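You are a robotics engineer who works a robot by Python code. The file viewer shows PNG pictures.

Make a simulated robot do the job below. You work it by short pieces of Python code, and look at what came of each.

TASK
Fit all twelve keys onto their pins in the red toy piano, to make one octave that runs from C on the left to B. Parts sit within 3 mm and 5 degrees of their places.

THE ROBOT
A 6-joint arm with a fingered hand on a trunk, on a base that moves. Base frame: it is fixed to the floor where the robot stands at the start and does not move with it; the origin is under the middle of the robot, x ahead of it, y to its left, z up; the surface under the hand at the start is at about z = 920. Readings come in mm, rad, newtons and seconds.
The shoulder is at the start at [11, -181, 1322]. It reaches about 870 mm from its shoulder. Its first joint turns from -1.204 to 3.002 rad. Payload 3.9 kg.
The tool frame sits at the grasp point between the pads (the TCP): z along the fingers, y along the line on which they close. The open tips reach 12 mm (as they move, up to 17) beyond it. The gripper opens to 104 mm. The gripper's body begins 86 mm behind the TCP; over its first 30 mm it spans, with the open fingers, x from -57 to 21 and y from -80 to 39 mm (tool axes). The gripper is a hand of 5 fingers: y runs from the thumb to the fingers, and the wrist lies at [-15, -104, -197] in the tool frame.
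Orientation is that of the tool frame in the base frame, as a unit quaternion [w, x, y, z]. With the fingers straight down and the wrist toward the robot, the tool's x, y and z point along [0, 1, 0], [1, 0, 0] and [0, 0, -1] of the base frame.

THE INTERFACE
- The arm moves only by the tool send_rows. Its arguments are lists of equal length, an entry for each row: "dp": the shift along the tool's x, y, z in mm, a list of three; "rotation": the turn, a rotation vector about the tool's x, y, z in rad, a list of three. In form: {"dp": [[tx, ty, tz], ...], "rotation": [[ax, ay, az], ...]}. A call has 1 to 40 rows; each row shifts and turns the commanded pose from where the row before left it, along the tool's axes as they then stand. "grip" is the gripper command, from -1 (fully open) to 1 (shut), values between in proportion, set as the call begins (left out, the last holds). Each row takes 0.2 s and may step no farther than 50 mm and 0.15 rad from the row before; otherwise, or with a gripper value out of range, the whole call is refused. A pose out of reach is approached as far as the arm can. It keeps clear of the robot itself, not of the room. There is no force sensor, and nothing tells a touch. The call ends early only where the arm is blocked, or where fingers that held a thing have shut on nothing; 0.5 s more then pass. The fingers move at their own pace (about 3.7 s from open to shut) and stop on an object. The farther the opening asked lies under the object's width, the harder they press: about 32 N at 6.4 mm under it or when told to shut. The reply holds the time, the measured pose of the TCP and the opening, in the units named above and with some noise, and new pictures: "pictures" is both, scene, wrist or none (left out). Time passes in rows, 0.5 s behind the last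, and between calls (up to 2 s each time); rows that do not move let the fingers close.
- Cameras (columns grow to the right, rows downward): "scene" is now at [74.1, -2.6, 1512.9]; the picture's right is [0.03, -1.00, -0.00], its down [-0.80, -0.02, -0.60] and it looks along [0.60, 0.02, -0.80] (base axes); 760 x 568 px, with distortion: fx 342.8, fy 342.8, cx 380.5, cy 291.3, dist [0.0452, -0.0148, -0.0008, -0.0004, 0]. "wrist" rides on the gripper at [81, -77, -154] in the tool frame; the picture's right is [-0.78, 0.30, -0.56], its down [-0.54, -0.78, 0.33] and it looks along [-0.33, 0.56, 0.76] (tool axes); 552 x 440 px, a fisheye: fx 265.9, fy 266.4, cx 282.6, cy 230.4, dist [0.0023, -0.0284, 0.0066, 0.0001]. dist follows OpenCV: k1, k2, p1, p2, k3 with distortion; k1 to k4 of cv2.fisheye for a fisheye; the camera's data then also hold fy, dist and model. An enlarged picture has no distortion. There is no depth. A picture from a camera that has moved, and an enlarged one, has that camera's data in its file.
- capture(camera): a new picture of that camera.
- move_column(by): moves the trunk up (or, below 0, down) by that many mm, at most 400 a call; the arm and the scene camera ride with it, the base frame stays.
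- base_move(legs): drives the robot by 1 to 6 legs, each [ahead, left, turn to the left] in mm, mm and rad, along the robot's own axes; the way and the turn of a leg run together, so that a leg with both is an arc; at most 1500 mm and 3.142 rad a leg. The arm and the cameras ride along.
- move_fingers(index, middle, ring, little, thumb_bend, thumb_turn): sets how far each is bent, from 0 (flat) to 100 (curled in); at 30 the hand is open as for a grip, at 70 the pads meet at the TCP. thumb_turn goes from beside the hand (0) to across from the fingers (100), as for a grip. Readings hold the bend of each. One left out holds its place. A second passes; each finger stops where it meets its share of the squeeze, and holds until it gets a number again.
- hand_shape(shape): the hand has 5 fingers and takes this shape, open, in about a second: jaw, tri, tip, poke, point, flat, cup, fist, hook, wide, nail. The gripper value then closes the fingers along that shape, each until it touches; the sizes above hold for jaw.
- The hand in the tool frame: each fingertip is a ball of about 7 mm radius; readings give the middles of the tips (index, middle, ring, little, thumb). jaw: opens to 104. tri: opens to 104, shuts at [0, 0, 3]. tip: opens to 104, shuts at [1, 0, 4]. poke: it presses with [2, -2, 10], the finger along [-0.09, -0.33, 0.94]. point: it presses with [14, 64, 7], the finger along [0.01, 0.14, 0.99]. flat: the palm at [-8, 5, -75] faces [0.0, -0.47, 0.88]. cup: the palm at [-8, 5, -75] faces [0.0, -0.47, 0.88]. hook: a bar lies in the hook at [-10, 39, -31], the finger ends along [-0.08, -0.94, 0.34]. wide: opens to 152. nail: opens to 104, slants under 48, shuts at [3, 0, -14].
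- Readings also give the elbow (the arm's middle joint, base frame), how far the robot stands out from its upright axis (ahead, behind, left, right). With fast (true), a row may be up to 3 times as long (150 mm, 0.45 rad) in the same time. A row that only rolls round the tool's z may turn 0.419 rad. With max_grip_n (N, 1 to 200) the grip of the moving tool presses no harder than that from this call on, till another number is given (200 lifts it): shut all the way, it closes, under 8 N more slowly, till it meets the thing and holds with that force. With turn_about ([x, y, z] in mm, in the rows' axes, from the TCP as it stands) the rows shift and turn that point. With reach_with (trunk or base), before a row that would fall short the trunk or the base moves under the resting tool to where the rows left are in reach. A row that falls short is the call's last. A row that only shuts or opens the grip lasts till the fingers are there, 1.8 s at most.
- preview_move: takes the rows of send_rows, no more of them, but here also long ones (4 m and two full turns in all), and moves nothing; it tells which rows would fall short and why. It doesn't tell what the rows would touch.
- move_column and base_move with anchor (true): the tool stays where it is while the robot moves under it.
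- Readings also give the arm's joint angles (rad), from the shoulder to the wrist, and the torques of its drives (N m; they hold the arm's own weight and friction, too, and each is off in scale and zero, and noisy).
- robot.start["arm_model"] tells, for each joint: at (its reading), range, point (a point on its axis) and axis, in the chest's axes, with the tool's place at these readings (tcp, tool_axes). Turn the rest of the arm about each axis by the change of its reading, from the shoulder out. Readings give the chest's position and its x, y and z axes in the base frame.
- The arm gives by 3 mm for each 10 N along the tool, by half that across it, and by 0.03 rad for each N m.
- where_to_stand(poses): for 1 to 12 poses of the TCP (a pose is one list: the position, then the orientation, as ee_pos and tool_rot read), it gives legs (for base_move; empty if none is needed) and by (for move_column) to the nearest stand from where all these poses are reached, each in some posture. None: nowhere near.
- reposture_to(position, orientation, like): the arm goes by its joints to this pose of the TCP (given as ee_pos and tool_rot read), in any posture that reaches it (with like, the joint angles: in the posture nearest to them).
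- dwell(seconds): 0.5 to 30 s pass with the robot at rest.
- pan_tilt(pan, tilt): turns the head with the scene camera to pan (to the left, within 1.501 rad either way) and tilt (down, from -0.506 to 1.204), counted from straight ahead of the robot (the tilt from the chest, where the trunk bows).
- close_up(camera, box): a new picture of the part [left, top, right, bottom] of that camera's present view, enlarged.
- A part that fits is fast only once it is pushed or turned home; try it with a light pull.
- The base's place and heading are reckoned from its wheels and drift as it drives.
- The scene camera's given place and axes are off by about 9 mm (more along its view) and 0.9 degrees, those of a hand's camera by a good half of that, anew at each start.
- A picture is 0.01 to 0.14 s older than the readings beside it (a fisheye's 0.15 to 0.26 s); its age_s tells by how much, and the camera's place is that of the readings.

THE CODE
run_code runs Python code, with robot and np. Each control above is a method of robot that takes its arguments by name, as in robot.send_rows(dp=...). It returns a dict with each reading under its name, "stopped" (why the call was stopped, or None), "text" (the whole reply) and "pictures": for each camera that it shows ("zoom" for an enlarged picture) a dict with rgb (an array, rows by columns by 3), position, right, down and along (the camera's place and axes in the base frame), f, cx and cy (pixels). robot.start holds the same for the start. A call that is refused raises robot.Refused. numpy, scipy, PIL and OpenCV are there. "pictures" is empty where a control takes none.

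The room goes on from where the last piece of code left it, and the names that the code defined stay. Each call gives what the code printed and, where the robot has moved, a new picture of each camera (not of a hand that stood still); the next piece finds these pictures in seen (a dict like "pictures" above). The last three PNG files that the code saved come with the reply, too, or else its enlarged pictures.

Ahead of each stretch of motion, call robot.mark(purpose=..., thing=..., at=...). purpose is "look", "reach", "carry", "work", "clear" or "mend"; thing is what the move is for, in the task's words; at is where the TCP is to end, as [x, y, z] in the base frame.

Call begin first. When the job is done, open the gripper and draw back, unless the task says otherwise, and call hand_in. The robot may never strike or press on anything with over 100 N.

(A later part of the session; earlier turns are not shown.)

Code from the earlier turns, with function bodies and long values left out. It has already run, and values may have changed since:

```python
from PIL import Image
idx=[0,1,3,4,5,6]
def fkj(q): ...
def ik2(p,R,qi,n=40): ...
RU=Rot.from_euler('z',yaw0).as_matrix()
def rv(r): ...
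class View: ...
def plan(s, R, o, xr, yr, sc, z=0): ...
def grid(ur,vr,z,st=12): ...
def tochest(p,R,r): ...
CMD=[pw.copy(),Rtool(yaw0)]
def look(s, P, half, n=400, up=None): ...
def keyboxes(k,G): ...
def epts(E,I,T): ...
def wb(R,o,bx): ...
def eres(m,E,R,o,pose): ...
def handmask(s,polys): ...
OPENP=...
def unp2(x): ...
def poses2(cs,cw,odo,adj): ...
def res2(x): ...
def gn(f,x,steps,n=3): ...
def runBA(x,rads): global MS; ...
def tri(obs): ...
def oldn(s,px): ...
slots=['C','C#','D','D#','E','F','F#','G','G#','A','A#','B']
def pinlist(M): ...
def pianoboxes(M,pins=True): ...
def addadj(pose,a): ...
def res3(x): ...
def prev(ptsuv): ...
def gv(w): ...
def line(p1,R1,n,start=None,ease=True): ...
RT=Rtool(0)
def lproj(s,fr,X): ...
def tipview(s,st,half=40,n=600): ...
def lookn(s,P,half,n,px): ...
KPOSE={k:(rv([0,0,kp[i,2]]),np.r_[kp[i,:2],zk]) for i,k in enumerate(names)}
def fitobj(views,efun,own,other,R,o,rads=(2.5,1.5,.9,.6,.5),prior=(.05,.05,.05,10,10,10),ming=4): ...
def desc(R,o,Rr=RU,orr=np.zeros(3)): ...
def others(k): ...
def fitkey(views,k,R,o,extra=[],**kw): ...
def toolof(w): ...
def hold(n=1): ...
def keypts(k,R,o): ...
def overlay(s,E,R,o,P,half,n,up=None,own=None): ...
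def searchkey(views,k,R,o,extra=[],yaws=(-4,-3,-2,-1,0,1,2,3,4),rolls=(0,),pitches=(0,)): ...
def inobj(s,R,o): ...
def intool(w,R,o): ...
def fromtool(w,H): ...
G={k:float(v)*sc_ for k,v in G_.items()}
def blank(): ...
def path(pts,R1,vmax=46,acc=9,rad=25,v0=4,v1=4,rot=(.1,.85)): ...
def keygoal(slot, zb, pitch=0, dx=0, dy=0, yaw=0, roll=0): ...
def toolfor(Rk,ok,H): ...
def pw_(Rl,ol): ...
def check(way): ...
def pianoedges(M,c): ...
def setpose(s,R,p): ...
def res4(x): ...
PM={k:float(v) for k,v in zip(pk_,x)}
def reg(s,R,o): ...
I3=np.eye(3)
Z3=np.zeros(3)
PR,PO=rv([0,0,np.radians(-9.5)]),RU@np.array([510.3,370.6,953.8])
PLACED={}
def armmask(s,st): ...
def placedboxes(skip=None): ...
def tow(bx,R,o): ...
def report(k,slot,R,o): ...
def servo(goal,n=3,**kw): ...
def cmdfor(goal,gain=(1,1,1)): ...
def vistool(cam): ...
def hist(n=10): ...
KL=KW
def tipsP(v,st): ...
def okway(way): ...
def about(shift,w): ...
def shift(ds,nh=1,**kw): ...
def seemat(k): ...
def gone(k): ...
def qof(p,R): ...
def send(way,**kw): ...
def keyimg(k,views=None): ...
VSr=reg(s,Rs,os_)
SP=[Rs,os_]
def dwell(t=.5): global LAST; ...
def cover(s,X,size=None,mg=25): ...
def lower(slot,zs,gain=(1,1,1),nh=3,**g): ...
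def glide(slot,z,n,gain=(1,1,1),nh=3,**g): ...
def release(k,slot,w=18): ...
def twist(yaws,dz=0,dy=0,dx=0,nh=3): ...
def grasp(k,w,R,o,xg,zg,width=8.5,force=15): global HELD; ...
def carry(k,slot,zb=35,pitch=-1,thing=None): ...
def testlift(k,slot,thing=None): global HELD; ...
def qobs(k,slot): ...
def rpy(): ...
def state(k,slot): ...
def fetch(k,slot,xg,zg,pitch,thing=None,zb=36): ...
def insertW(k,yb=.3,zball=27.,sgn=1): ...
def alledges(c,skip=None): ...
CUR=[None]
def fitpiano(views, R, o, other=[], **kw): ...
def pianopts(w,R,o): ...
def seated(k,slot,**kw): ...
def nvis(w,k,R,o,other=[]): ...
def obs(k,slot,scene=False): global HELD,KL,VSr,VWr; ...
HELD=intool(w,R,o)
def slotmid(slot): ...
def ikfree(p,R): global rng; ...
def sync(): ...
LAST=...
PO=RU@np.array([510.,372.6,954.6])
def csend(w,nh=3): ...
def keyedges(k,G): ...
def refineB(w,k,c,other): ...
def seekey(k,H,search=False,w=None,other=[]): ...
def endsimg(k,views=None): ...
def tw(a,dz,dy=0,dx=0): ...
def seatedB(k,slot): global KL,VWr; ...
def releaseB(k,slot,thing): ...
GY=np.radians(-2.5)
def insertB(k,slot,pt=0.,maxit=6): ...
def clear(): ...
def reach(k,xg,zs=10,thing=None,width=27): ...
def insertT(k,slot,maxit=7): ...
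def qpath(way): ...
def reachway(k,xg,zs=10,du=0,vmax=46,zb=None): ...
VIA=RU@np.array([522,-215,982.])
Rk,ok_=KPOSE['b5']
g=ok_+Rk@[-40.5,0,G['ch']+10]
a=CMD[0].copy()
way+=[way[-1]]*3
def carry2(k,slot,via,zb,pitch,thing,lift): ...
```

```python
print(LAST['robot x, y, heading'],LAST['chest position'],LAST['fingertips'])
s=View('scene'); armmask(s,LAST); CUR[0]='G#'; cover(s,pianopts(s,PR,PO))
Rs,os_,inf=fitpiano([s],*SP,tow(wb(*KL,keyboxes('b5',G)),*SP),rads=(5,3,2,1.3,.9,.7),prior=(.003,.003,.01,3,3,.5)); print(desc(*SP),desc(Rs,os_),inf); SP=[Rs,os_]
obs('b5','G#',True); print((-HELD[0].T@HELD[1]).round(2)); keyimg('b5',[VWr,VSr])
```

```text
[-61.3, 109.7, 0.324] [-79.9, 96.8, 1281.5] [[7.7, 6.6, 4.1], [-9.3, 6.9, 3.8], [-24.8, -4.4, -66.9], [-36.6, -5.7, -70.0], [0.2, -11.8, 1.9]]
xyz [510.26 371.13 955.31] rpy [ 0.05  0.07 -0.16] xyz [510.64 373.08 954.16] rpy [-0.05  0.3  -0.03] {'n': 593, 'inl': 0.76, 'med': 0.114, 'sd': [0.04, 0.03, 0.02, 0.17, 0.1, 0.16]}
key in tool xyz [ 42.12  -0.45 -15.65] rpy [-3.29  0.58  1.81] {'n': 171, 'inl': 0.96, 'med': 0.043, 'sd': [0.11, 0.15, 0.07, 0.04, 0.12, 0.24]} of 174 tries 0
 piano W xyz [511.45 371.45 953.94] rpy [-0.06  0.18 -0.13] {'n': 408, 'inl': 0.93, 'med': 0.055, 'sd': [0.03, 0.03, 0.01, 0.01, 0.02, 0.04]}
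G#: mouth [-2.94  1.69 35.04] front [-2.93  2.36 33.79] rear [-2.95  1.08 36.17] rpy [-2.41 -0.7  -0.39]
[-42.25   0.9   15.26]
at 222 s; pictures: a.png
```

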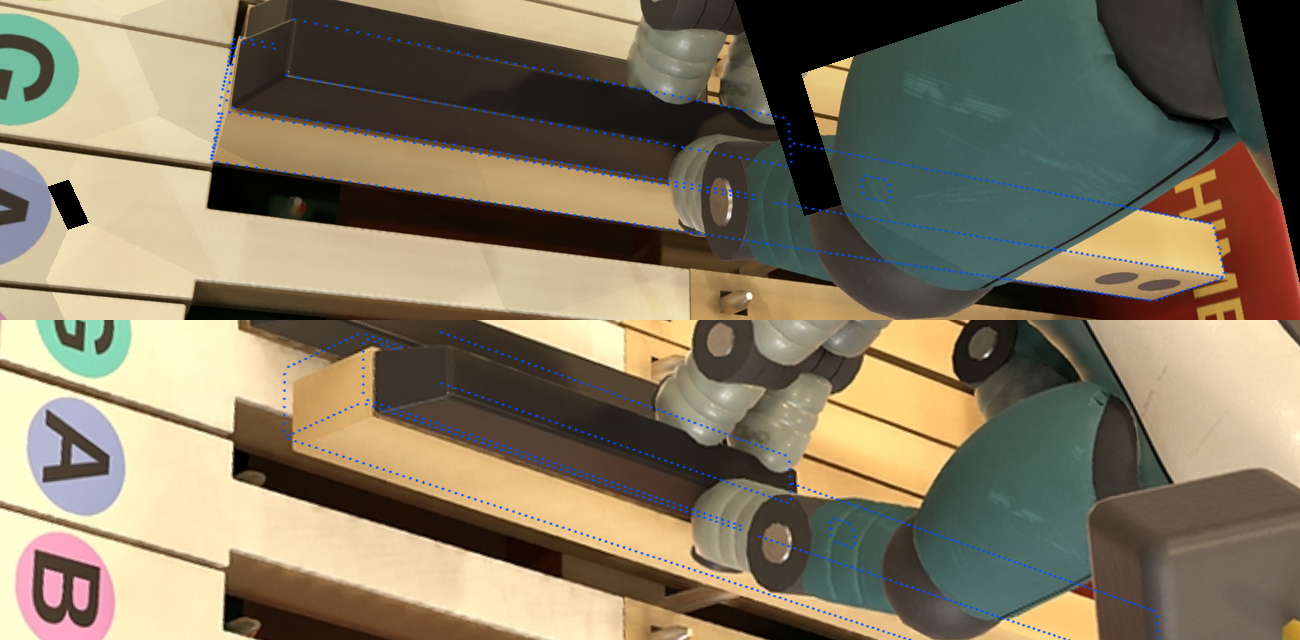

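```python
def releaseB(k,slot,thing,wd=14):
    robot.mark(purpose='clear',thing=thing,at=(CMD[0]+[0,0,25]).tolist()); send(hold(),grip=gv(wd)); return seatedB(k,slot)
dwell()
if qobs('b5','G#')[3] and insertT('b5','G#'): releaseB('b5','G#','black key for G sharp'); print(tipsP(VWr,LAST)-[0,PM['yG#'],0])
else: endsimg('b5')
```

```text
G#: mouth [-1.83  0.05 33.95] front [-1.83  0.67 32.84] rear [-1.84 -0.51 34.95] rpy [-2.48 -0.62 -0.36] | hand xyz [ 42.42  -0.39 -15.79] rpy [-3.33  0.66  1.85]  169 0.96 174 piano 398 0.92
slot mid [0.12 1.18 0.22 0.35 0.03]
t 223.5 stop None uv [ 483.9  338.7 1021.3] err [-1.2  1.3 -1. ] [-0.2   0.16 -0.2 ] w 5.2 trunk [-385.0, 72.0]
G#: mouth [ 0.39 -1.63 33.61] front [ 0.43 -2.03 36.37] rear [ 0.35 -1.27 31.12] rpy [0.06 1.55 0.22] | hand xyz [ 42.71  -0.91 -14.6 ] rpy [-3.23  1.45  2.12]  171 0.94 174 piano 384 0.9
t 224.8 stop None uv [ 483.5  340.5 1018.8] err [-0.7  1.4 -0.7] [ 0.15  0.31 -0.15] w 5.2 trunk [-385.0, 72.0]
G#: mouth [ 0.72  1.69 31.37] front [ 0.72  1.31 32.5 ] rear [ 0.71  2.04 30.35] rpy [0.34 0.64 0.22] | hand xyz [ 42.7   -0.83 -14.73] rpy [-3.18  1.46  2.12]  168 0.92 174 piano 409 0.91
does not line up
at 225 s; pictures: scene, wrist, a.png
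```

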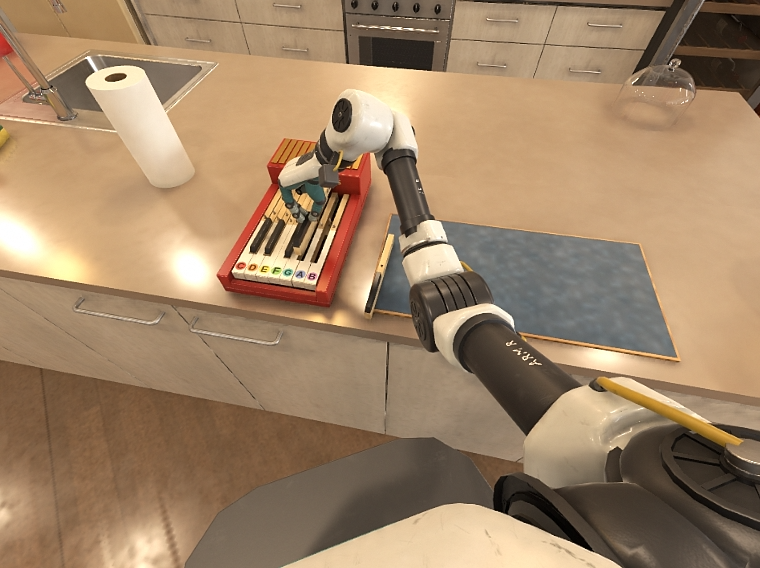

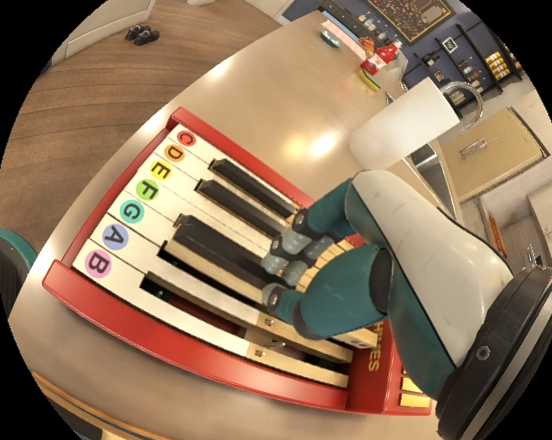

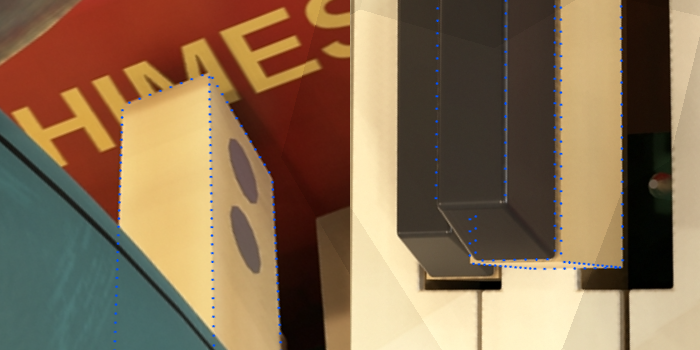

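```python
hist(19)
def remeasure(slots_,views):
    for sl in slots_:
        k,R,o=PLACED[sl]; oc=placedboxes(sl)+wb(I3,Z3,pianoboxes(PM))+(wb(*KL,keyboxes('b',G)) if CUR[0] not in PLACED else [])
        R_,o_,inf=fitobj(views,lambda c:[e for e in keyedges(k,G) if max(e[0][2],e[1][2])>-1.5],keyboxes(k,G),oc,R,o,rads=(1,.6,.4),prior=(.001,.0005,.01,1,1,.02)); report(k,sl,R_,o_); print(inf); PLACED[sl]=(k,R_,o_)
remeasure(['G','A','B'],[VWr]); print(slotmid('G#'),slotmid('A#'))
obs('b5','G#',True); keyimg('b5',[VWr,VSr])
```

```text
vis-cmd [0.45 0.18 3.55] [ 0.03 -0.04 -0.16] read-cmd [ 0.77 -0.04  4.33]
vis-cmd [0.45 0.18 3.55] [ 0.04 -0.04 -0.16] read-cmd [ 0.77 -0.04  4.33]
vis-cmd [0.69 0.27 0.55] [-0.03  0.14 -0.04] read-cmd [ 0.96  0.71 -0.77]
vis-cmd [-0.4  -0.12  1.86] [-0.03 -0.08 -0.08] read-cmd [ 0.72 -0.47  1.1 ]
vis-cmd [-0.78  0.04  0.03] [-0.03 -0.08 -0.03] read-cmd [ 0.57  0.02 -0.24]
vis-cmd [ 0.62 -0.33  1.35] [ 0.2   0.11 -0.07] read-cmd [-0.96  0.98  0.7 ]
vis-cmd [-0.51  0.35  0.64] [ 0.28 -0.2  -0.03] read-cmd [-0.47  0.17  0.4 ]
vis-cmd [-0.44 -0.16  0.73] [ 0.2  -0.09 -0.06] read-cmd [ 0.58  0.33 -0.05]
vis-cmd [-0.56 -0.05  1.19] [ 0.03  0.14 -0.23] read-cmd [-0.12  0.84  1.37]
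vis-cmd [0.77 1.69 1.62] [ 0.47 -0.18 -0.13] read-cmd [2.09 1.38 0.94]
vis-cmd [0.26 0.85 1.02] [ 0.28  0.07 -0.11] read-cmd [-0.15  0.9   0.46]
vis-cmd [-0.5   0.45  1.35] [ 0.16 -0.06 -0.01] read-cmd [0.02 1.86 1.08]
vis-cmd [-0.18  0.52  0.87] [ 0.17  0.04 -0.12] read-cmd [0.12 1.1  0.98]
vis-cmd [0.41 0.87 1.14] [ 0.4  -0.13  0.07] read-cmd [2.2  1.2  1.73]
vis-cmd [-2.31  2.64  0.48] [ 0.05 -0.24 -0.16] read-cmd [ 0.38  0.91 -0.69]
vis-cmd [-2.33  2.63  0.51] [ 0.05 -0.27 -0.16] read-cmd [ 0.38  0.91 -0.69]
vis-cmd [-1.5   0.98 -0.45] [ 0.03 -0.27 -0.17] read-cmd [ 0.38  0.91 -0.69]
vis-cmd [-1.07  0.02  0.68] [-0.03  0.01 -0.28] read-cmd [-1.2   1.33 -0.98]
vis-cmd [-0.38  1.31  0.66] [ 0.27  0.14 -0.1 ] read-cmd [-0.71  1.39 -0.7 ]
G: mouth [ 1.04 -0.13  0.31] front [ 1.04  0.38 -0.47] rear [ 1.03 -0.56  0.97] rpy [-0.   -0.35 -0.23]
{'n': 49, 'inl': 1.0, 'med': 0.022, 'sd': [0.06, 0.03, 0.09, 0.04, 0.19, 0.02]}
A: mouth [1.08 0.38 0.28] front [ 1.09 -0.14 -0.46] rear [1.08 0.82 0.91] rpy [ 0.06 -0.33  0.23]
{'n': 160, 'inl': 0.99, 'med': 0.018, 'sd': [0.06, 0.03, 0.01, 0.03, 0.02, 0.02]}
B: mouth [ 0.33 -0.04  0.29] front [ 0.33 -0.15 -0.48] rear [0.33 0.05 0.94] rpy [-0.01 -0.35  0.05]
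{'n': 138, 'inl': 0.96, 'med': 0.014, 'sd': [0.06, 0.03, 0.01, 0.03, 0.01, 0.02]}
[(np.float64(0.08364963844861961), np.float64(1.0592694479803058)), (np.float64(0.08891877756833821), np.float64(0.2540971766226967))] [(np.float64(-0.0551475436345541), np.float64(0.9892057064442685)), (np.float64(0.43824291110345115), np.float64(1.306256662183598))]
key in tool xyz [ 42.7   -0.81 -14.79] rpy [-3.22  1.44  2.11] {'n': 169, 'inl': 0.93, 'med': 0.018, 'sd': [0.1, 0.12, 0.06, 0.03, 0.11, 0.22]} of 174 tries 0
 piano W xyz [509.63 373.46 954.2 ] rpy [-0.07  0.21 -0.06] {'n': 406, 'inl': 0.91, 'med': 0.034, 'sd': [0.02, 0.03, 0.01, 0.01, 0.02, 0.04]}
G#: mouth [ 0.72  1.72 31.32] front [ 0.73  1.35 32.4 ] rear [ 0.72  2.06 30.34] rpy [0.3  0.61 0.21]
at 225 s; pictures: a.png
```

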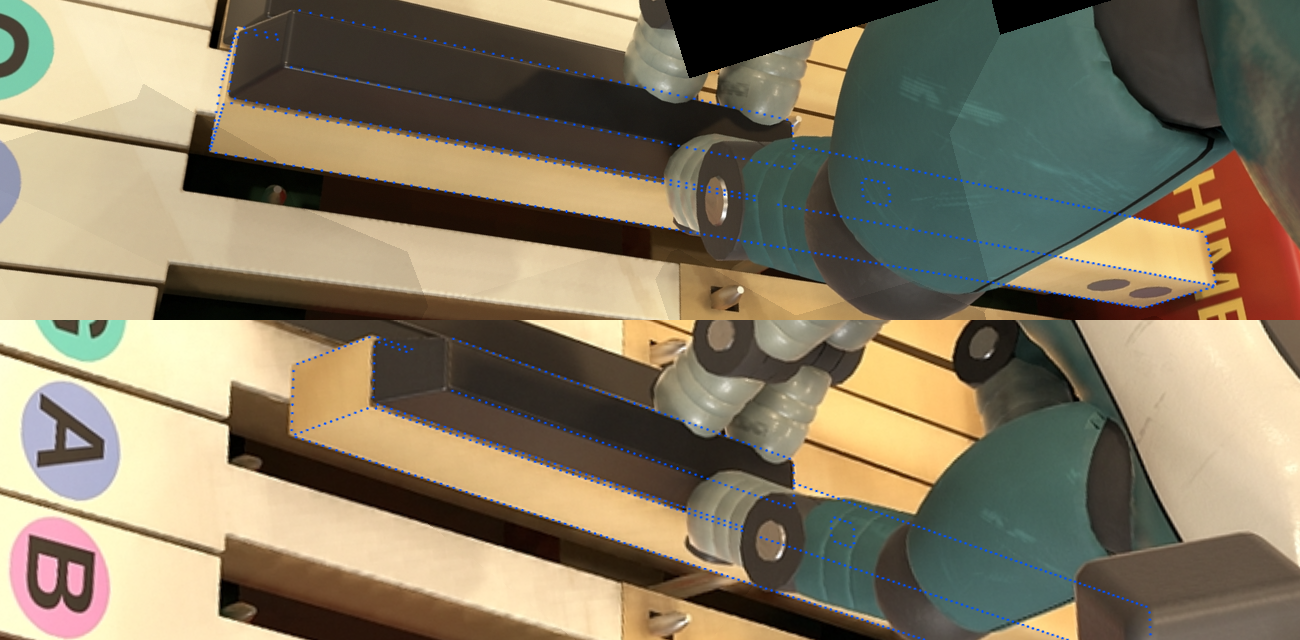

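```python
csend([cmdfor(keygoal('G#',z,pitch=p,yaw=0,dy=.65,dx=.4)) for z,p in [(30.6,-.5),(29.3,-1.4),(27,-1.9),(24.5,-2.2),(22.3,-2.5)]]); qobs('b5','G#'); hist(1); endsimg('b5')
```

```text
t 226.5 stop None uv [ 481.1  338.9 1008.3] err [-1.2  0.5  0.2] [0.2  0.19 0.08] w 5.2 trunk [-385.0, 72.0]
G#: mouth [-0.29  0.29 20.99] front [-0.13  0.3  15.36] rear [-0.43  0.28 26.08] rpy [-0.01 -3.17 -0.  ] | hand xyz [ 42.75  -0.56 -15.41] rpy [-3.27  1.11  1.97]  144 0.9 148 piano 378 0.91
vis-cmd [-1.62  0.57 -0.36] [ 0.31 -0.21  0.06] read-cmd [-1.2   0.5   0.16]
at 227 s; pictures: scene, wrist, a.png
```

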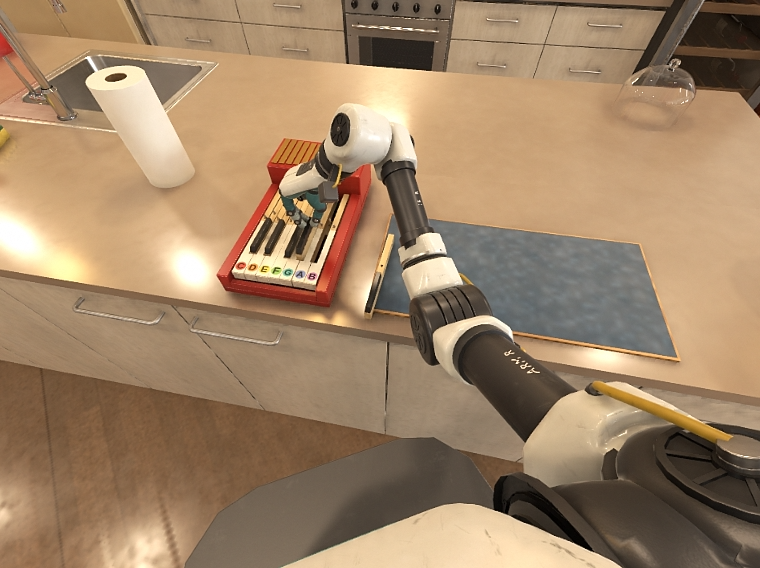

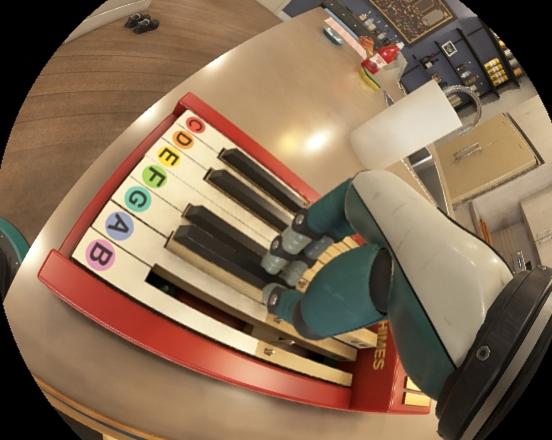

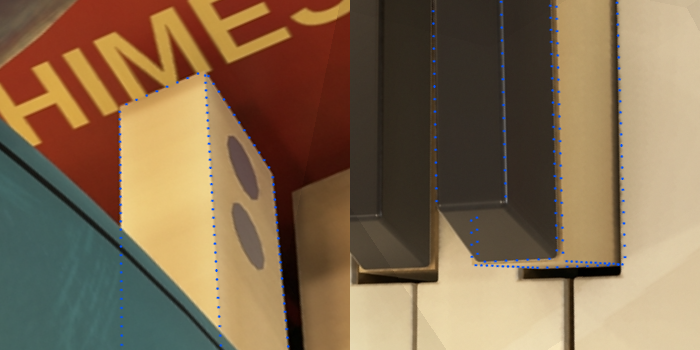

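```python
csend([cmdfor(keygoal('G#',z,pitch=p,yaw=0,dy=.2,dx=0)) for z,p in [(19.5,-3.1),(16.5,-3),(13.3,-2.8),(10.5,-2.6),(8.5,-2.5)]]); m_,f_,r_,g_=qobs('b5','G#'); hist(1); endsimg('b5')
def settleB(k,slot,thing):
    m,f,r=state(k,slot); pi=rpy()[1]
    csend([cmdfor(keygoal(slot,m[2]+(2.6-m[2])*b,pitch=pi*(1-b)-.5*b,yaw=0,dx=0,dy=m[1]*.3),(.5,.9,.5)) for b in [.35,.78,1]],1)
    out=releaseB(k,slot,thing); print(tipsP(VWr,LAST)-[0,PM['y'+slot],0]); return out
if g_ and f_[2]<6 and r_[2]<18: settleB('b5','G#','black key for G sharp')
```

```text
t 228.2 stop None uv [483.6 338.5 996.3] err [0.5 0.2 0.1] [0.16 0.09 0.09] w 5.2 trunk [-385.0, 72.0]
G#: mouth [0.85 0.16 9.01] front [0.93 0.08 4.9 ] rear [ 0.77  0.22 12.72] rpy [ 0.71 -2.31  0.05] | hand xyz [ 42.71  -0.64 -15.26] rpy [-2.44  1.33  2.  ]  113 0.97 115 piano 373 0.91
vis-cmd [-0.76  0.39  0.02] [ 0.19 -0.22  0.05] read-cmd [0.53 0.21 0.15]
t 229.1 stop None uv [483.5 339.1 990.3] err [ 0.2  0.6 -0.7] [ 0.08 -0.19  0.15] w 4.0 trunk [-385.0, 72.0]
t 230.5 stop None uv [483.6 339.  990.6] err [ 0.3  0.5 -0.4] [ 0.08 -0.19  0.15] w 15.2 trunk [-385.0, 72.0]
{'n': 351, 'inl': 0.89, 'med': 0.044, 'sd': [0.02, 0.02, 0.01, 0.01, 0.02, 0.03]} {'n': 67, 'inl': 0.99, 'med': 0.012, 'sd': [0.24, 0.15, 0.08, 0.04, 0.14, 0.26]}
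G#: mouth [-0.85  0.08 -0.1 ] front [-0.85  0.1  -1.12] rear [-0.86  0.06  0.82] rpy [-0.18 -0.57 -0.01]
[[-33.6783  15.4279  32.8081]
 [-16.2361  15.4558  34.9897]
 [-26.1366 -12.1925  33.3883]]
at 230 s; pictures: scene, wrist, a.png
```

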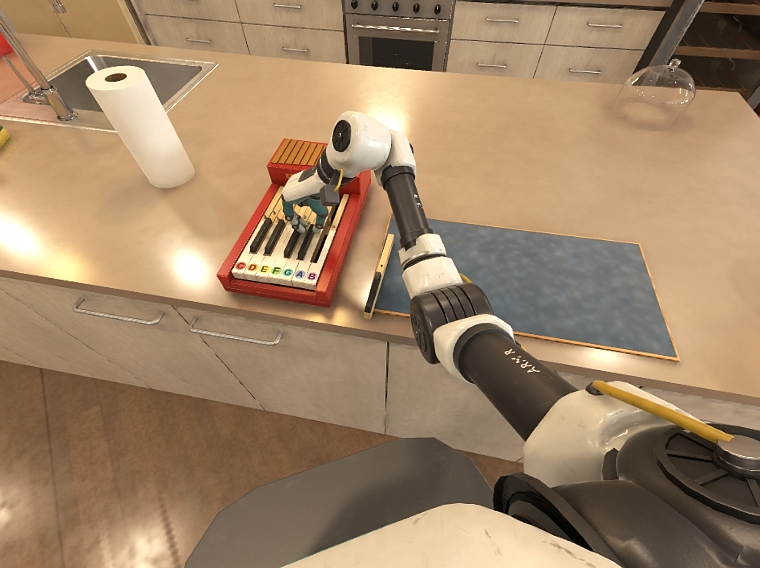

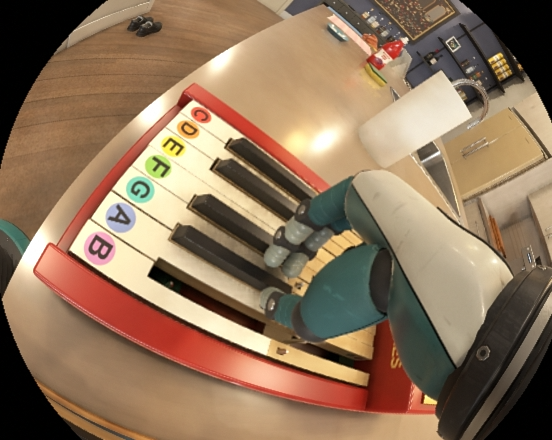

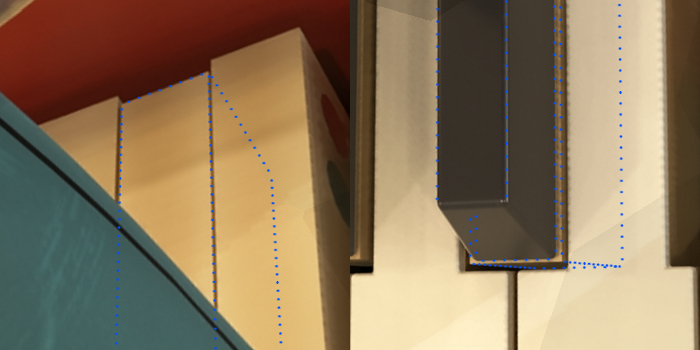

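```python
remeasure(['A','B'],[VWr]); print(slotmid('A#'))
clear()
if fetch('b1','A#',-40.5,12.3,-2.5,thing='black key for A sharp',zb=36.3): hist(1); obs('b1','A#',True); keyimg('b1',[VWr,VSr])
```

```text
A: mouth [1.07 0.36 0.28] front [ 1.07 -0.08 -0.48] rear [1.07 0.74 0.92] rpy [ 0.05 -0.34  0.2 ]
{'n': 118, 'inl': 0.99, 'med': 0.017, 'sd': [0.06, 0.02, 0.01, 0.03, 0.02, 0.02]}
B: mouth [ 0.34 -0.03  0.29] front [ 0.34 -0.19 -0.46] rear [0.34 0.1  0.93] rpy [-0.01 -0.34  0.07]
{'n': 138, 'inl': 1.0, 'med': 0.019, 'sd': [0.06, 0.02, 0.01, 0.02, 0.01, 0.02]}
[(np.float64(-0.04429423909071062), np.float64(1.0228048314032936)), (np.float64(0.42400950622783995), np.float64(1.2501649525288254))]
t 231.6 stop None uv [ 482.   338.7 1004.4] err [-1.3  2.4 -0.6] [ 0.08 -0.19  0.15] w 16.0 trunk [-385.0, 72.0]
t 234.4 stop None uv [405.1 184.8 969.4] err [-1.7 -0.3 -1. ] [ 0.22  0.12 -0.02] w 28.7 trunk [-385.0, 72.0]
b1 xyz [446.73 183.76 949.95] rpy [ 0.08 -0.02 -2.53] {'n': 106, 'inl': 0.98, 'med': 0.013, 'sd': [0.07, 0.17, 0.08, 0.03, 0.09, 0.19]} 
 tool in key xyz [-41.38   0.05  21.68] rpy [ 0.1   0.03 -2.47] [[9.2, 21.6, 4.3], [-8.9, 19.9, 4.7], [-24.6, -6.9, -54.9], [-36.1, -7.9, -62.1], [-0.3, -21.8, 3.3]]
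t 235.4 stop None uv [406.9 184.6 962.2] err [-0.7 -0.5  1.2] [ 0.22  0.12 -0.14] w 28.7 trunk [-385.0, 72.0]
t 237.5 stop None uv [406.8 184.5 962.2] err [-0.8 -0.6  1.2] [0.23 0.01 0.09] w 4.7 trunk [-385.0, 72.0]
[[7.5, 7.4, 3.4], [-9.1, 7.5, 3.5], [-25.4, -7.3, -61.6], [-35.6, -6.9, -67.3], [0.5, -12.4, 2.7]]
key in tool xyz [ 39.32  -0.77 -12.47] rpy [-0.09 -0.09  0.98] {'n': 173, 'inl': 0.99, 'med': 0.015, 'sd': [0.1, 0.12, 0.05, 0.03, 0.09, 0.19]} of 174 tries 1
tool in key [-39.28   1.42  12.53]
t 240.5 stop None uv [ 484.8  312.3 1023.2] err [-0.  -0.2  1.5] [ 0.08  0.12 -0.08] w 3.2 trunk [-385.0, 72.0]
A#: mouth [-4.06  1.56 33.03] front [-3.85 -2.06 38.57] rear [-4.26  4.84 28.02] rpy [-0.35  3.11  2.05] | hand xyz [ 38.2   -0.35 -16.6 ] rpy [-0.57  5.62  3.19]  164 0.97 164 piano 349 0.88
vis-cmd [-1.    0.83  0.83] [ 0.12 -0.1  -0.16] read-cmd [-0.02 -0.17  1.51]
key in tool xyz [ 38.22  -0.3  -16.68] rpy [-0.59  5.62  3.2 ] {'n': 164, 'inl': 0.96, 'med': 0.02, 'sd': [0.11, 0.12, 0.05, 0.05, 0.1, 0.22]} of 164 tries 0
 piano W xyz [511.54 371.5  953.55] rpy [-0.13  0.33 -0.04] {'n': 338, 'inl': 0.87, 'med': 0.045, 'sd': [0.03, 0.03, 0.02, 0.02, 0.03, 0.05]}
A#: mouth [-4.05  1.6  32.94] front [-3.83 -2.04 38.47] rear [-4.24  4.89 27.94] rpy [-0.36  3.11  2.06]
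at 241 s; pictures: scene, wrist, a.png
```

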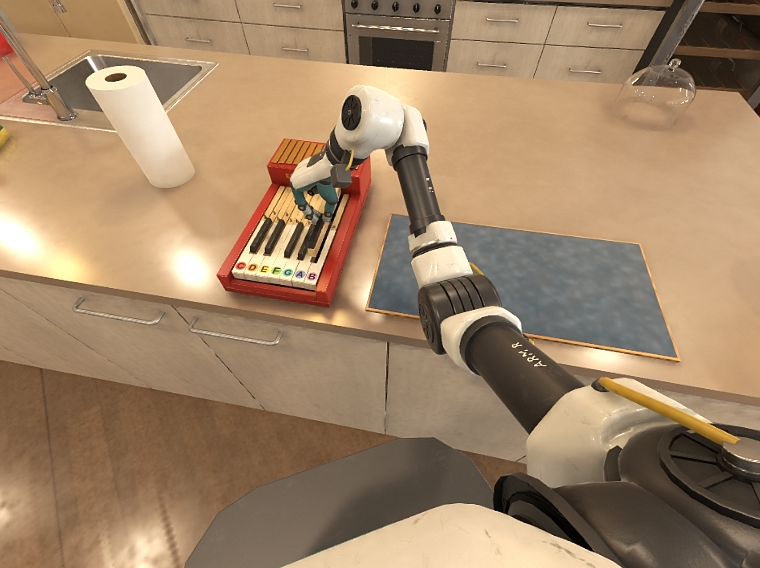

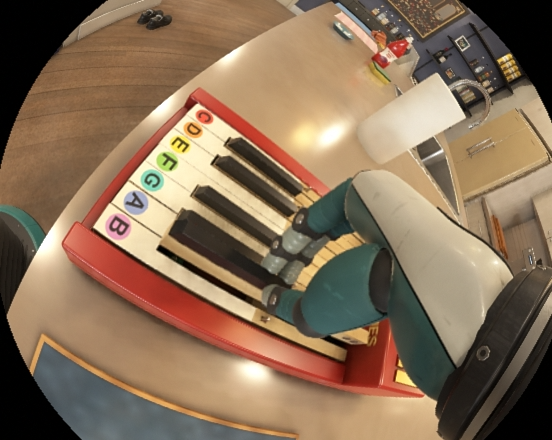

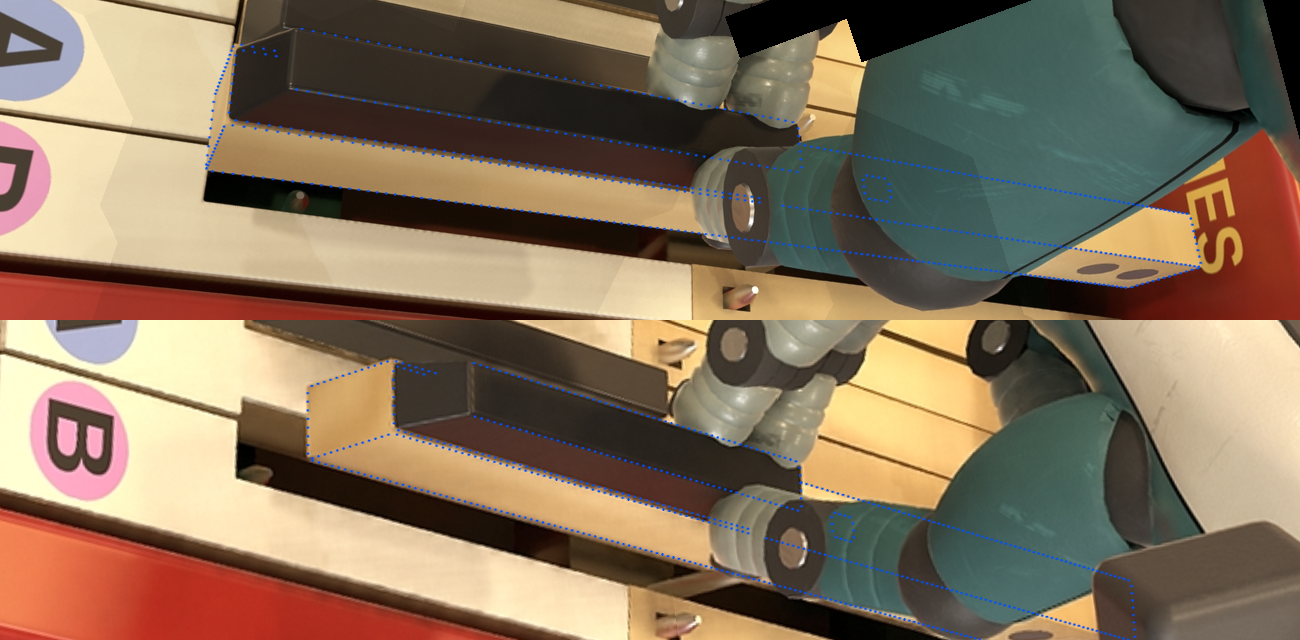

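```python
csend(line(*cmdfor(keygoal('A#',31.5,pitch=-.8,yaw=.1,dy=.2,dx=-.2)),3)); qobs('b1','A#'); hist(1); endsimg('b1')
```

```text
t 241.8 stop None uv [ 487.1  311.7 1017. ] err [ 0.6 -0.4 -0.7] [0.15 0.04 0.03] w 3.9 trunk [-385.0, 72.0]
A#: mouth [ 1.65 -2.63 33.29] front [ 1.89  2.92 28.96] rear [ 1.43 -7.64 37.2 ] rpy [ 0.84 -2.46 -3.1 ] | hand xyz [ 39.17  -2.2  -15.39] rpy [-0.05  4.11  0.04]  174 0.98 179 piano 381 0.86
vis-cmd [-0.6  -0.26  1.06] [ 0.3  -0.27 -0.22] read-cmd [ 0.56 -0.37 -0.67]
at 242 s; pictures: scene, wrist, a.png
```

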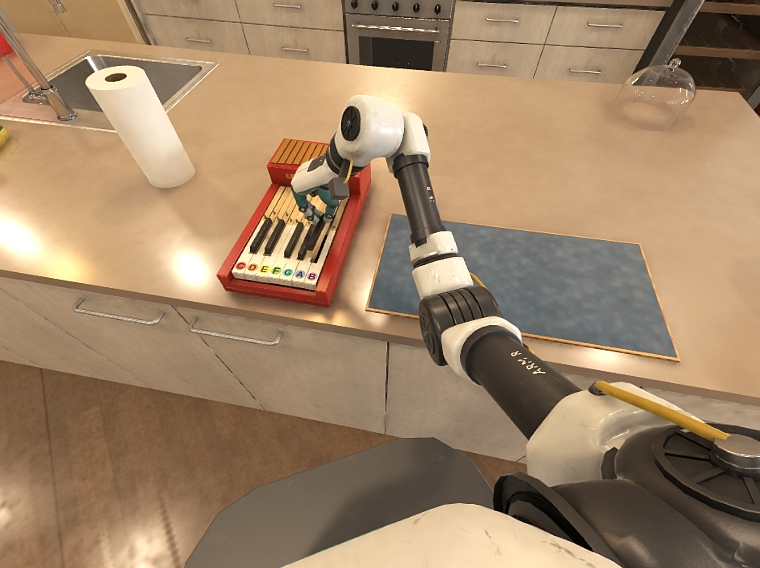

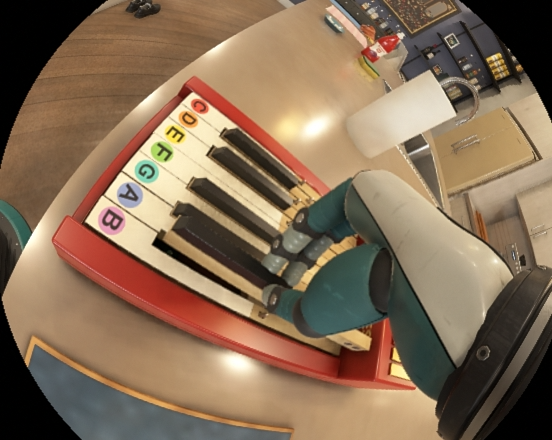

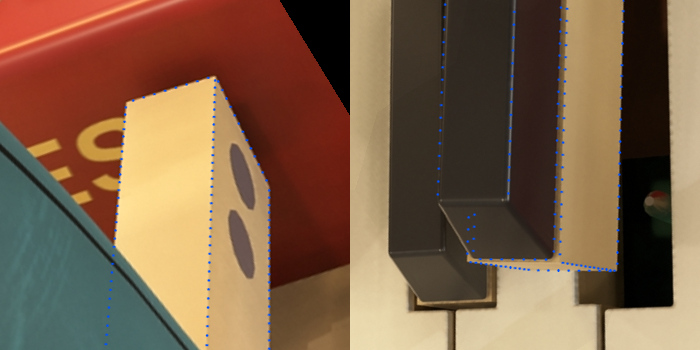

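```python
csend(line(*cmdfor(keygoal('A#',31.2,pitch=-2,yaw=0,dy=-.5,dx=0)),3)); m_,f_,r_,g_=qobs('b1','A#'); hist(1); endsimg('b1')
if g_ and abs(m_[1])<1.7 and abs(m_[0])<1.9 and abs(rpy()[2])<.9 and m_[2]>28.9:
    csend([cmdfor(keygoal('A#',z,pitch=p,yaw=.05,dy=.1+.35*m_[1],dx=.35*m_[0])) for z,p in [(min(m_[2]-.3,30.6),-2),(min(m_[2]-1,29.3),-2.1),(27,-2.2),(24.5,-2.3),(22.3,-2.5)]]); qobs('b1','A#'); hist(1); endsimg('b1')
```

```text
t 243.2 stop None uv [ 483.9  312.3 1016.7] err [-1.2 -0.2  0.8] [0.01 0.21 0.34] w 3.9 trunk [-385.0, 72.0]
A#: mouth [ 0.16  0.65 31.49] front [ 0.21 -0.14 28.52] rear [ 0.12  1.38 34.18] rpy [-0.2  -1.67  0.45] | hand xyz [ 39.13  -2.21 -15.32] rpy [0.01 4.28 0.13]  175 0.96 179 piano 356 0.86
vis-cmd [-0.34  0.75  1.4 ] [ 0.05 -0.1   0.13] read-cmd [-1.19 -0.19  0.85]
t 244.9 stop None uv [ 484.2  313.2 1006.8] err [-0.5  0.8  0.7] [ 0.04  0.01 -0.06] w 3.9 trunk [-385.0, 72.0]
A#: mouth [-0.32  0.26 22.35] front [-0.19  0.79 17.27] rear [-0.43 -0.22 26.94] rpy [-0.29 -2.86 -0.31] | hand xyz [ 39.16  -2.34 -15.16] rpy [-0.37  4.14 -0.04]  175 0.9 179 piano 324 0.88
vis-cmd [-1.    1.02  1.12] [ 0.13 -0.31 -0.03] read-cmd [-0.51  0.81  0.73]
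at 245 s; pictures: scene, wrist, a.png
```

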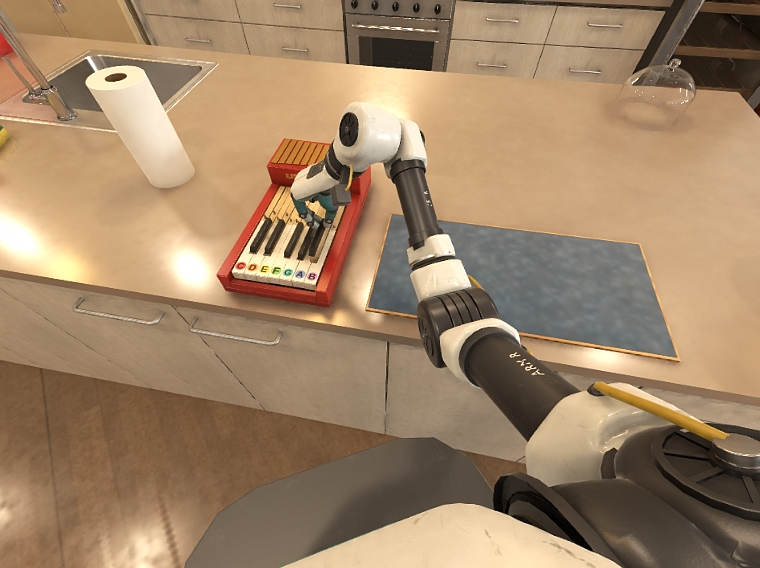

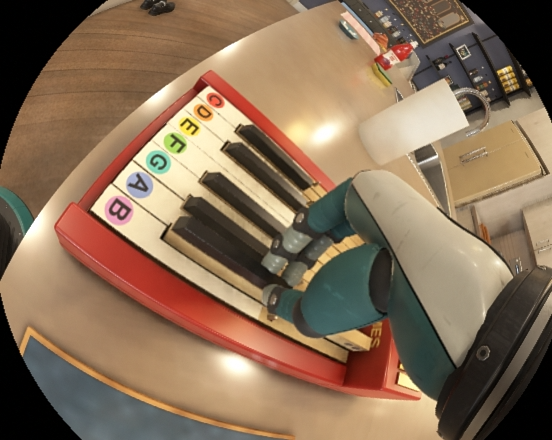

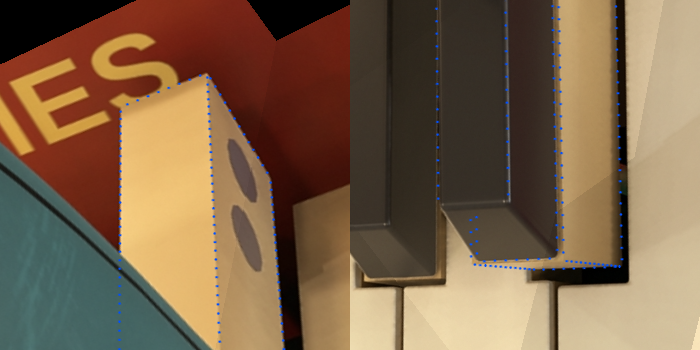

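```python
csend([cmdfor(keygoal('A#',z,pitch=p,yaw=-.05,dy=.15,dx=0),(.5,1,1)) for z,p in [(20.5,-2.8),(17,-2.8),(13.5,-2.7),(10.5,-2.6),(8.3,-2.5)]]); m_,f_,r_,g_=qobs('b1','A#'); hist(1); endsimg('b1')
if g_ and f_[2]<6 and r_[2]<18: settleB('b1','A#','black key for A sharp')
```

```text
t 246.6 stop None uv [484.3 312.7 992.8] err [-0.9  0.8  0.5] [-0.12 -0.23 -0.21] w 3.9 trunk [-385.0, 72.0]
A#: mouth [0.54 0.31 7.13] front [0.69 0.75 1.74] rear [ 0.41 -0.09 12.01] rpy [-0.81 -3.03 -0.27] | hand xyz [ 39.19  -1.83 -16.37] rpy [-0.89  3.73 -0.06]  118 0.96 119 piano 315 0.82
vis-cmd [-0.93  1.09  1.06] [-0.02 -0.44 -0.21] read-cmd [-0.93  0.76  0.52]
t 247.5 stop None uv [485.5 313.5 989.8] err [-0.6  2.2  0.4] [ 0.4  -0.01 -0.06] w 3.5 trunk [-385.0, 72.0]
t 248.5 stop None uv [486.9 312.7 990.7] err [0.7 1.4 1.3] [ 0.32 -0.37 -0.06] w 13.6 trunk [-385.0, 72.0]
{'n': 291, 'inl': 0.77, 'med': 0.086, 'sd': [0.03, 0.03, 0.02, 0.02, 0.05, 0.04]} {'n': 96, 'inl': 0.95, 'med': 0.01, 'sd': [0.23, 0.14, 0.07, 0.05, 0.11, 0.25]}
A#: mouth [-0.04 -0.01  0.11] front [-0.03 -0.37 -0.77] rear [-0.04  0.32  0.9 ] rpy [-0.19 -0.49  0.2 ]
[[-31.3617  13.3758  30.0662]
 [ -9.2687  12.1646  32.2931]
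 [-22.1793 -14.9453  31.863 ]]
at 249 s; pictures: scene, wrist, a.png
```

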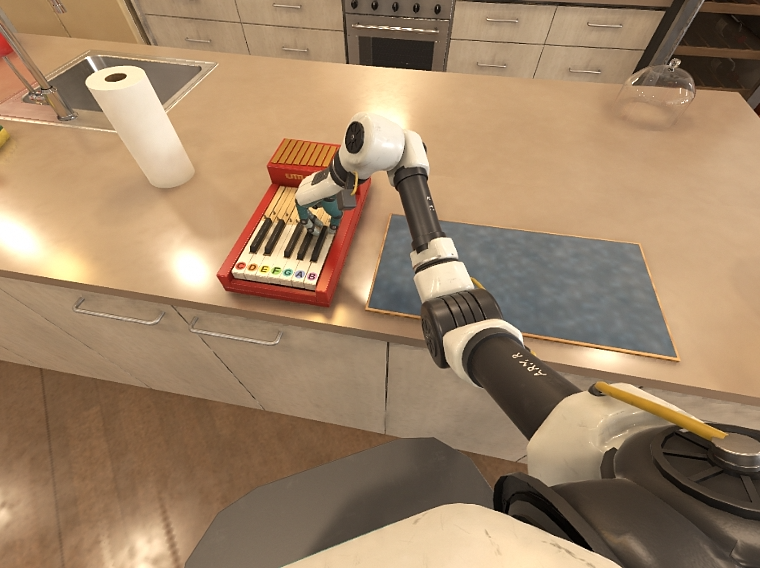

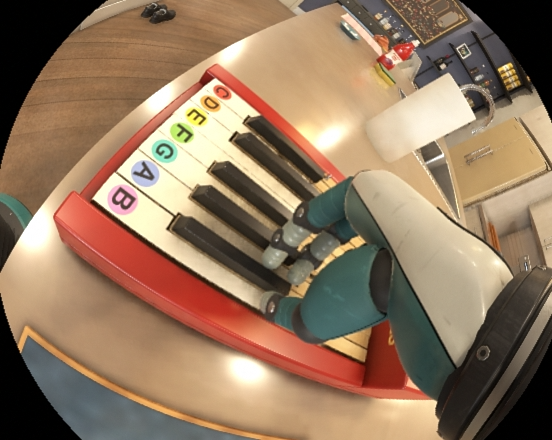

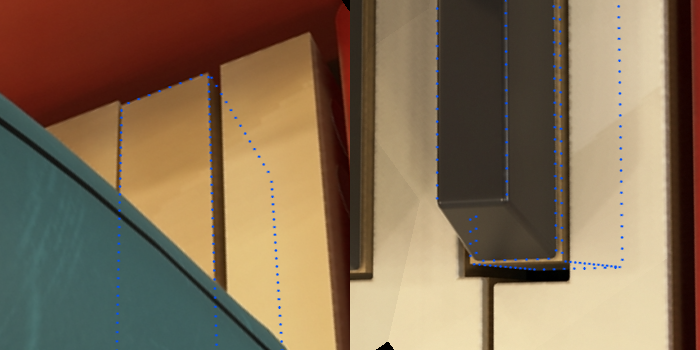

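```python
end=RU@np.array([480,150,1090.])
robot.mark(purpose='clear',thing='toy piano',at=end.tolist())
shift([[-.8,-.2,1.5],[-1.5,-.5,7],[-2,-.5,16]],0)
way=path([CMD[0]+[0,0,30],end],PR@RT,rad=25,v0=9,v1=4,acc=6,vmax=22); way+=[way[-1]]*3
if check(way): send(way,grip=-1)
CUR[0]=None; KL=(I3,np.array([0,0,500.]))
wv=View('wrist'); handmask(wv,OPENP); sv_=View('scene'); armmask(sv_,LAST); VV=[]
for v in (wv,sv_):
    cover(v,np.r_[pianopts(v,PR,PO),grid((345,630),(285,460),975)])
    R_,o_,inf=fitpiano([v],PR,PO,[],rads=(4,2.5,1.5,1,.7,.5)); print(desc(R_,o_),inf); VV.append(reg(v,R_,o_))
for sl in slots:
    k,R,o=PLACED[sl]
    R_,o_,inf=fitobj(VV,lambda c:keyedges(k,G),keyboxes(k,G),placedboxes(sl)+wb(I3,Z3,pianoboxes(PM)),R,o,rads=(1,.7,.5),prior=(.01,.03,.03,3,3,3),ming=2); report(k,sl,R_,o_); print('    ',inf['n'],inf['inl'])
Image.fromarray(plan(VV[1],I3,Z3,(-175,120),(-105,105),3.2,20)).save('a.png'); Image.fromarray(look(VV[0],np.array([-20,0,20.]),150,1100)[0][250:850]).save('b.png')
```

```text
t 249.6 stop None uv [ 482.1  311.2 1005.5] err [-2.   0.5  0.1] [ 0.32 -0.37 -0.06] w 14.6 trunk [-385.0, 72.0]
t 252.8 stop None uv [ 478.8  152.1 1091. ] err [-1.2  2.1  1. ] [-0.01  0.11 -0.02] w 103.8 trunk [-385.0, 72.0]
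xyz [509.86 372.84 954.02] rpy [-0.28  0.21 -0.06] {'n': 672, 'inl': 0.66, 'med': 0.145, 'sd': [0.03, 0.03, 0.03, 0.03, 0.11, 0.09]}
xyz [511.05 373.34 953.94] rpy [-0.09  0.2  -0.09] {'n': 1182, 'inl': 0.68, 'med': 0.157, 'sd': [0.03, 0.02, 0.02, 0.15, 0.09, 0.15]}
C: mouth [-0.5   0.28  0.4 ] front [-0.49  0.05 -0.32] rear [-0.5   0.47  1.02] rpy [ 0.21 -0.33  0.1 ]
     217 0.98
C#: mouth [-0.58 -0.25  0.59] front [-0.57  0.43  0.15] rear [-0.58 -0.86  0.99] rpy [ 0.19 -0.25 -0.38]
     366 0.94
D: mouth [-0.02  0.04  0.35] front [-0.01 -0.12 -0.37] rear [-0.02  0.18  0.95] rpy [-0.04 -0.32  0.07]
     215 0.95
D#: mouth [0.49 0.54 0.34] front [ 0.5   0.08 -0.19] rear [0.49 0.95 0.83] rpy [ 0.06 -0.3   0.26]
     351 0.91
E: mouth [0.12 0.15 0.26] front [ 0.12 -0.21 -0.45] rear [0.12 0.45 0.86] rpy [-0.17 -0.32  0.16]
     240 1.0
F: mouth [1.08 0.02 0.2 ] front [ 1.08  0.04 -0.53] rear [1.08 0.01 0.82] rpy [-0.18 -0.33 -0.01]
     216 0.97
F#: mouth [ 0.13 -0.36  0.25] front [ 0.13  0.21 -0.26] rear [ 0.13 -0.88  0.71] rpy [-0.33 -0.29 -0.32]
     319 0.95
G: mouth [ 0.99 -0.07  0.19] front [ 1.    0.32 -0.55] rear [ 0.99 -0.41  0.82] rpy [ 0.04 -0.33 -0.18]
     230 0.91
G#: mouth [-1.05 -0.07  0.37] front [-1.04  0.37 -0.15] rear [-1.05 -0.47  0.85] rpy [ 0.19 -0.3  -0.25]
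     241 0.88
A: mouth [1.06 0.09 0.16] front [ 1.06  0.1  -0.5 ] rear [1.06 0.08 0.72] rpy [-0.3 -0.3 -0. ]
     234 0.88
A#: mouth [-0.06  0.3   0.21] front [-0.05 -0.17 -0.29] rear [-0.06  0.74  0.67] rpy [ 0.31 -0.28  0.27]
     287 0.95
B: mouth [ 0.28 -0.86  0.2 ] front [ 0.28 -0.74 -0.29] rear [ 0.28 -0.97  0.62] rpy [-2.17 -0.22 -0.06]
     292 0.8
at 253 s; pictures: scene, wrist, a.png, b.png
```

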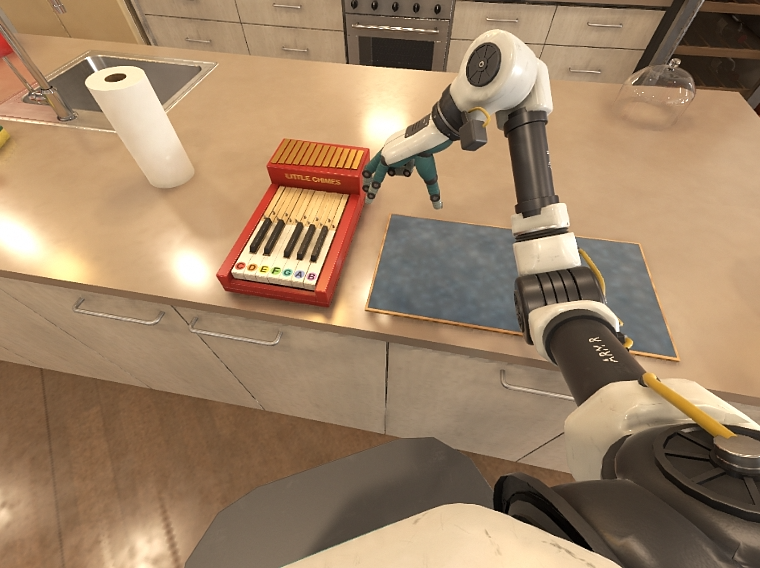

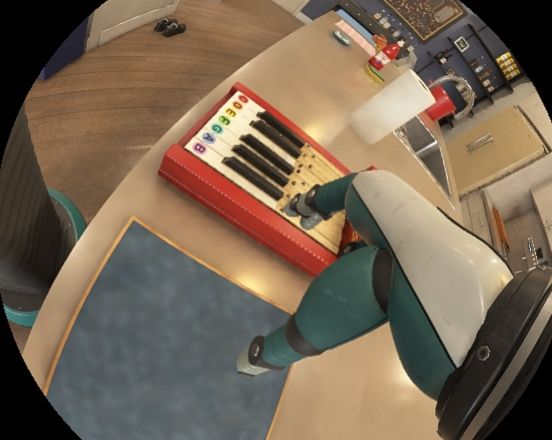

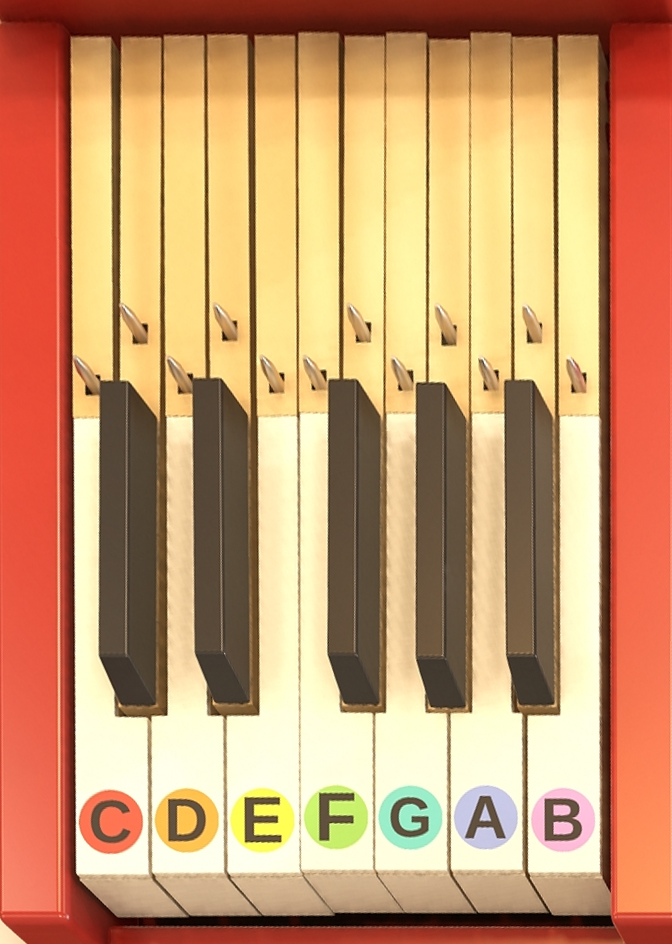

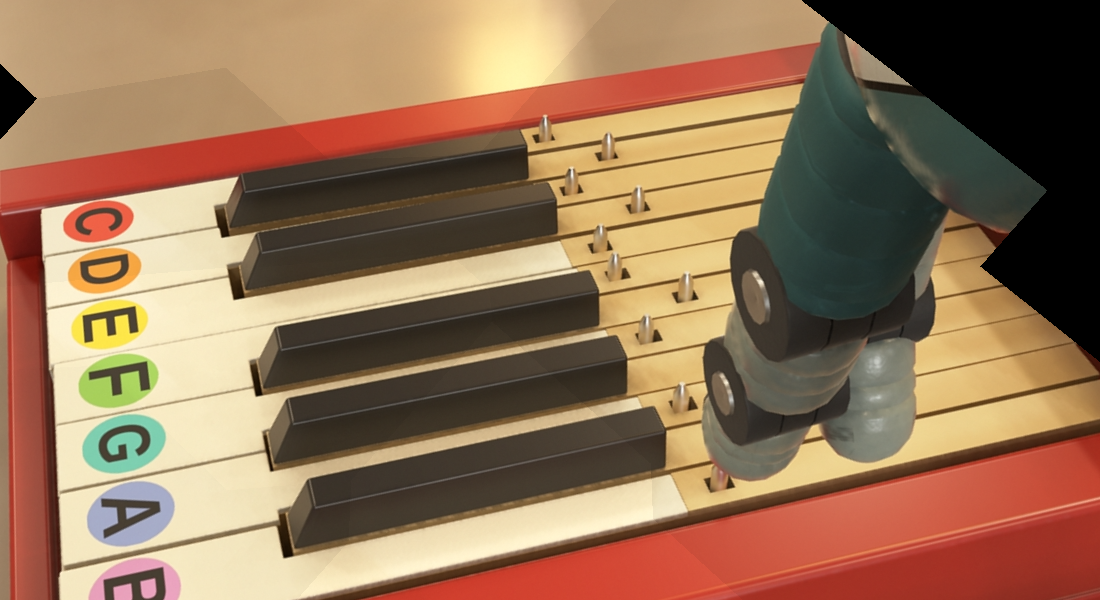

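Request:
hand_in()

```text
Handed in.
```

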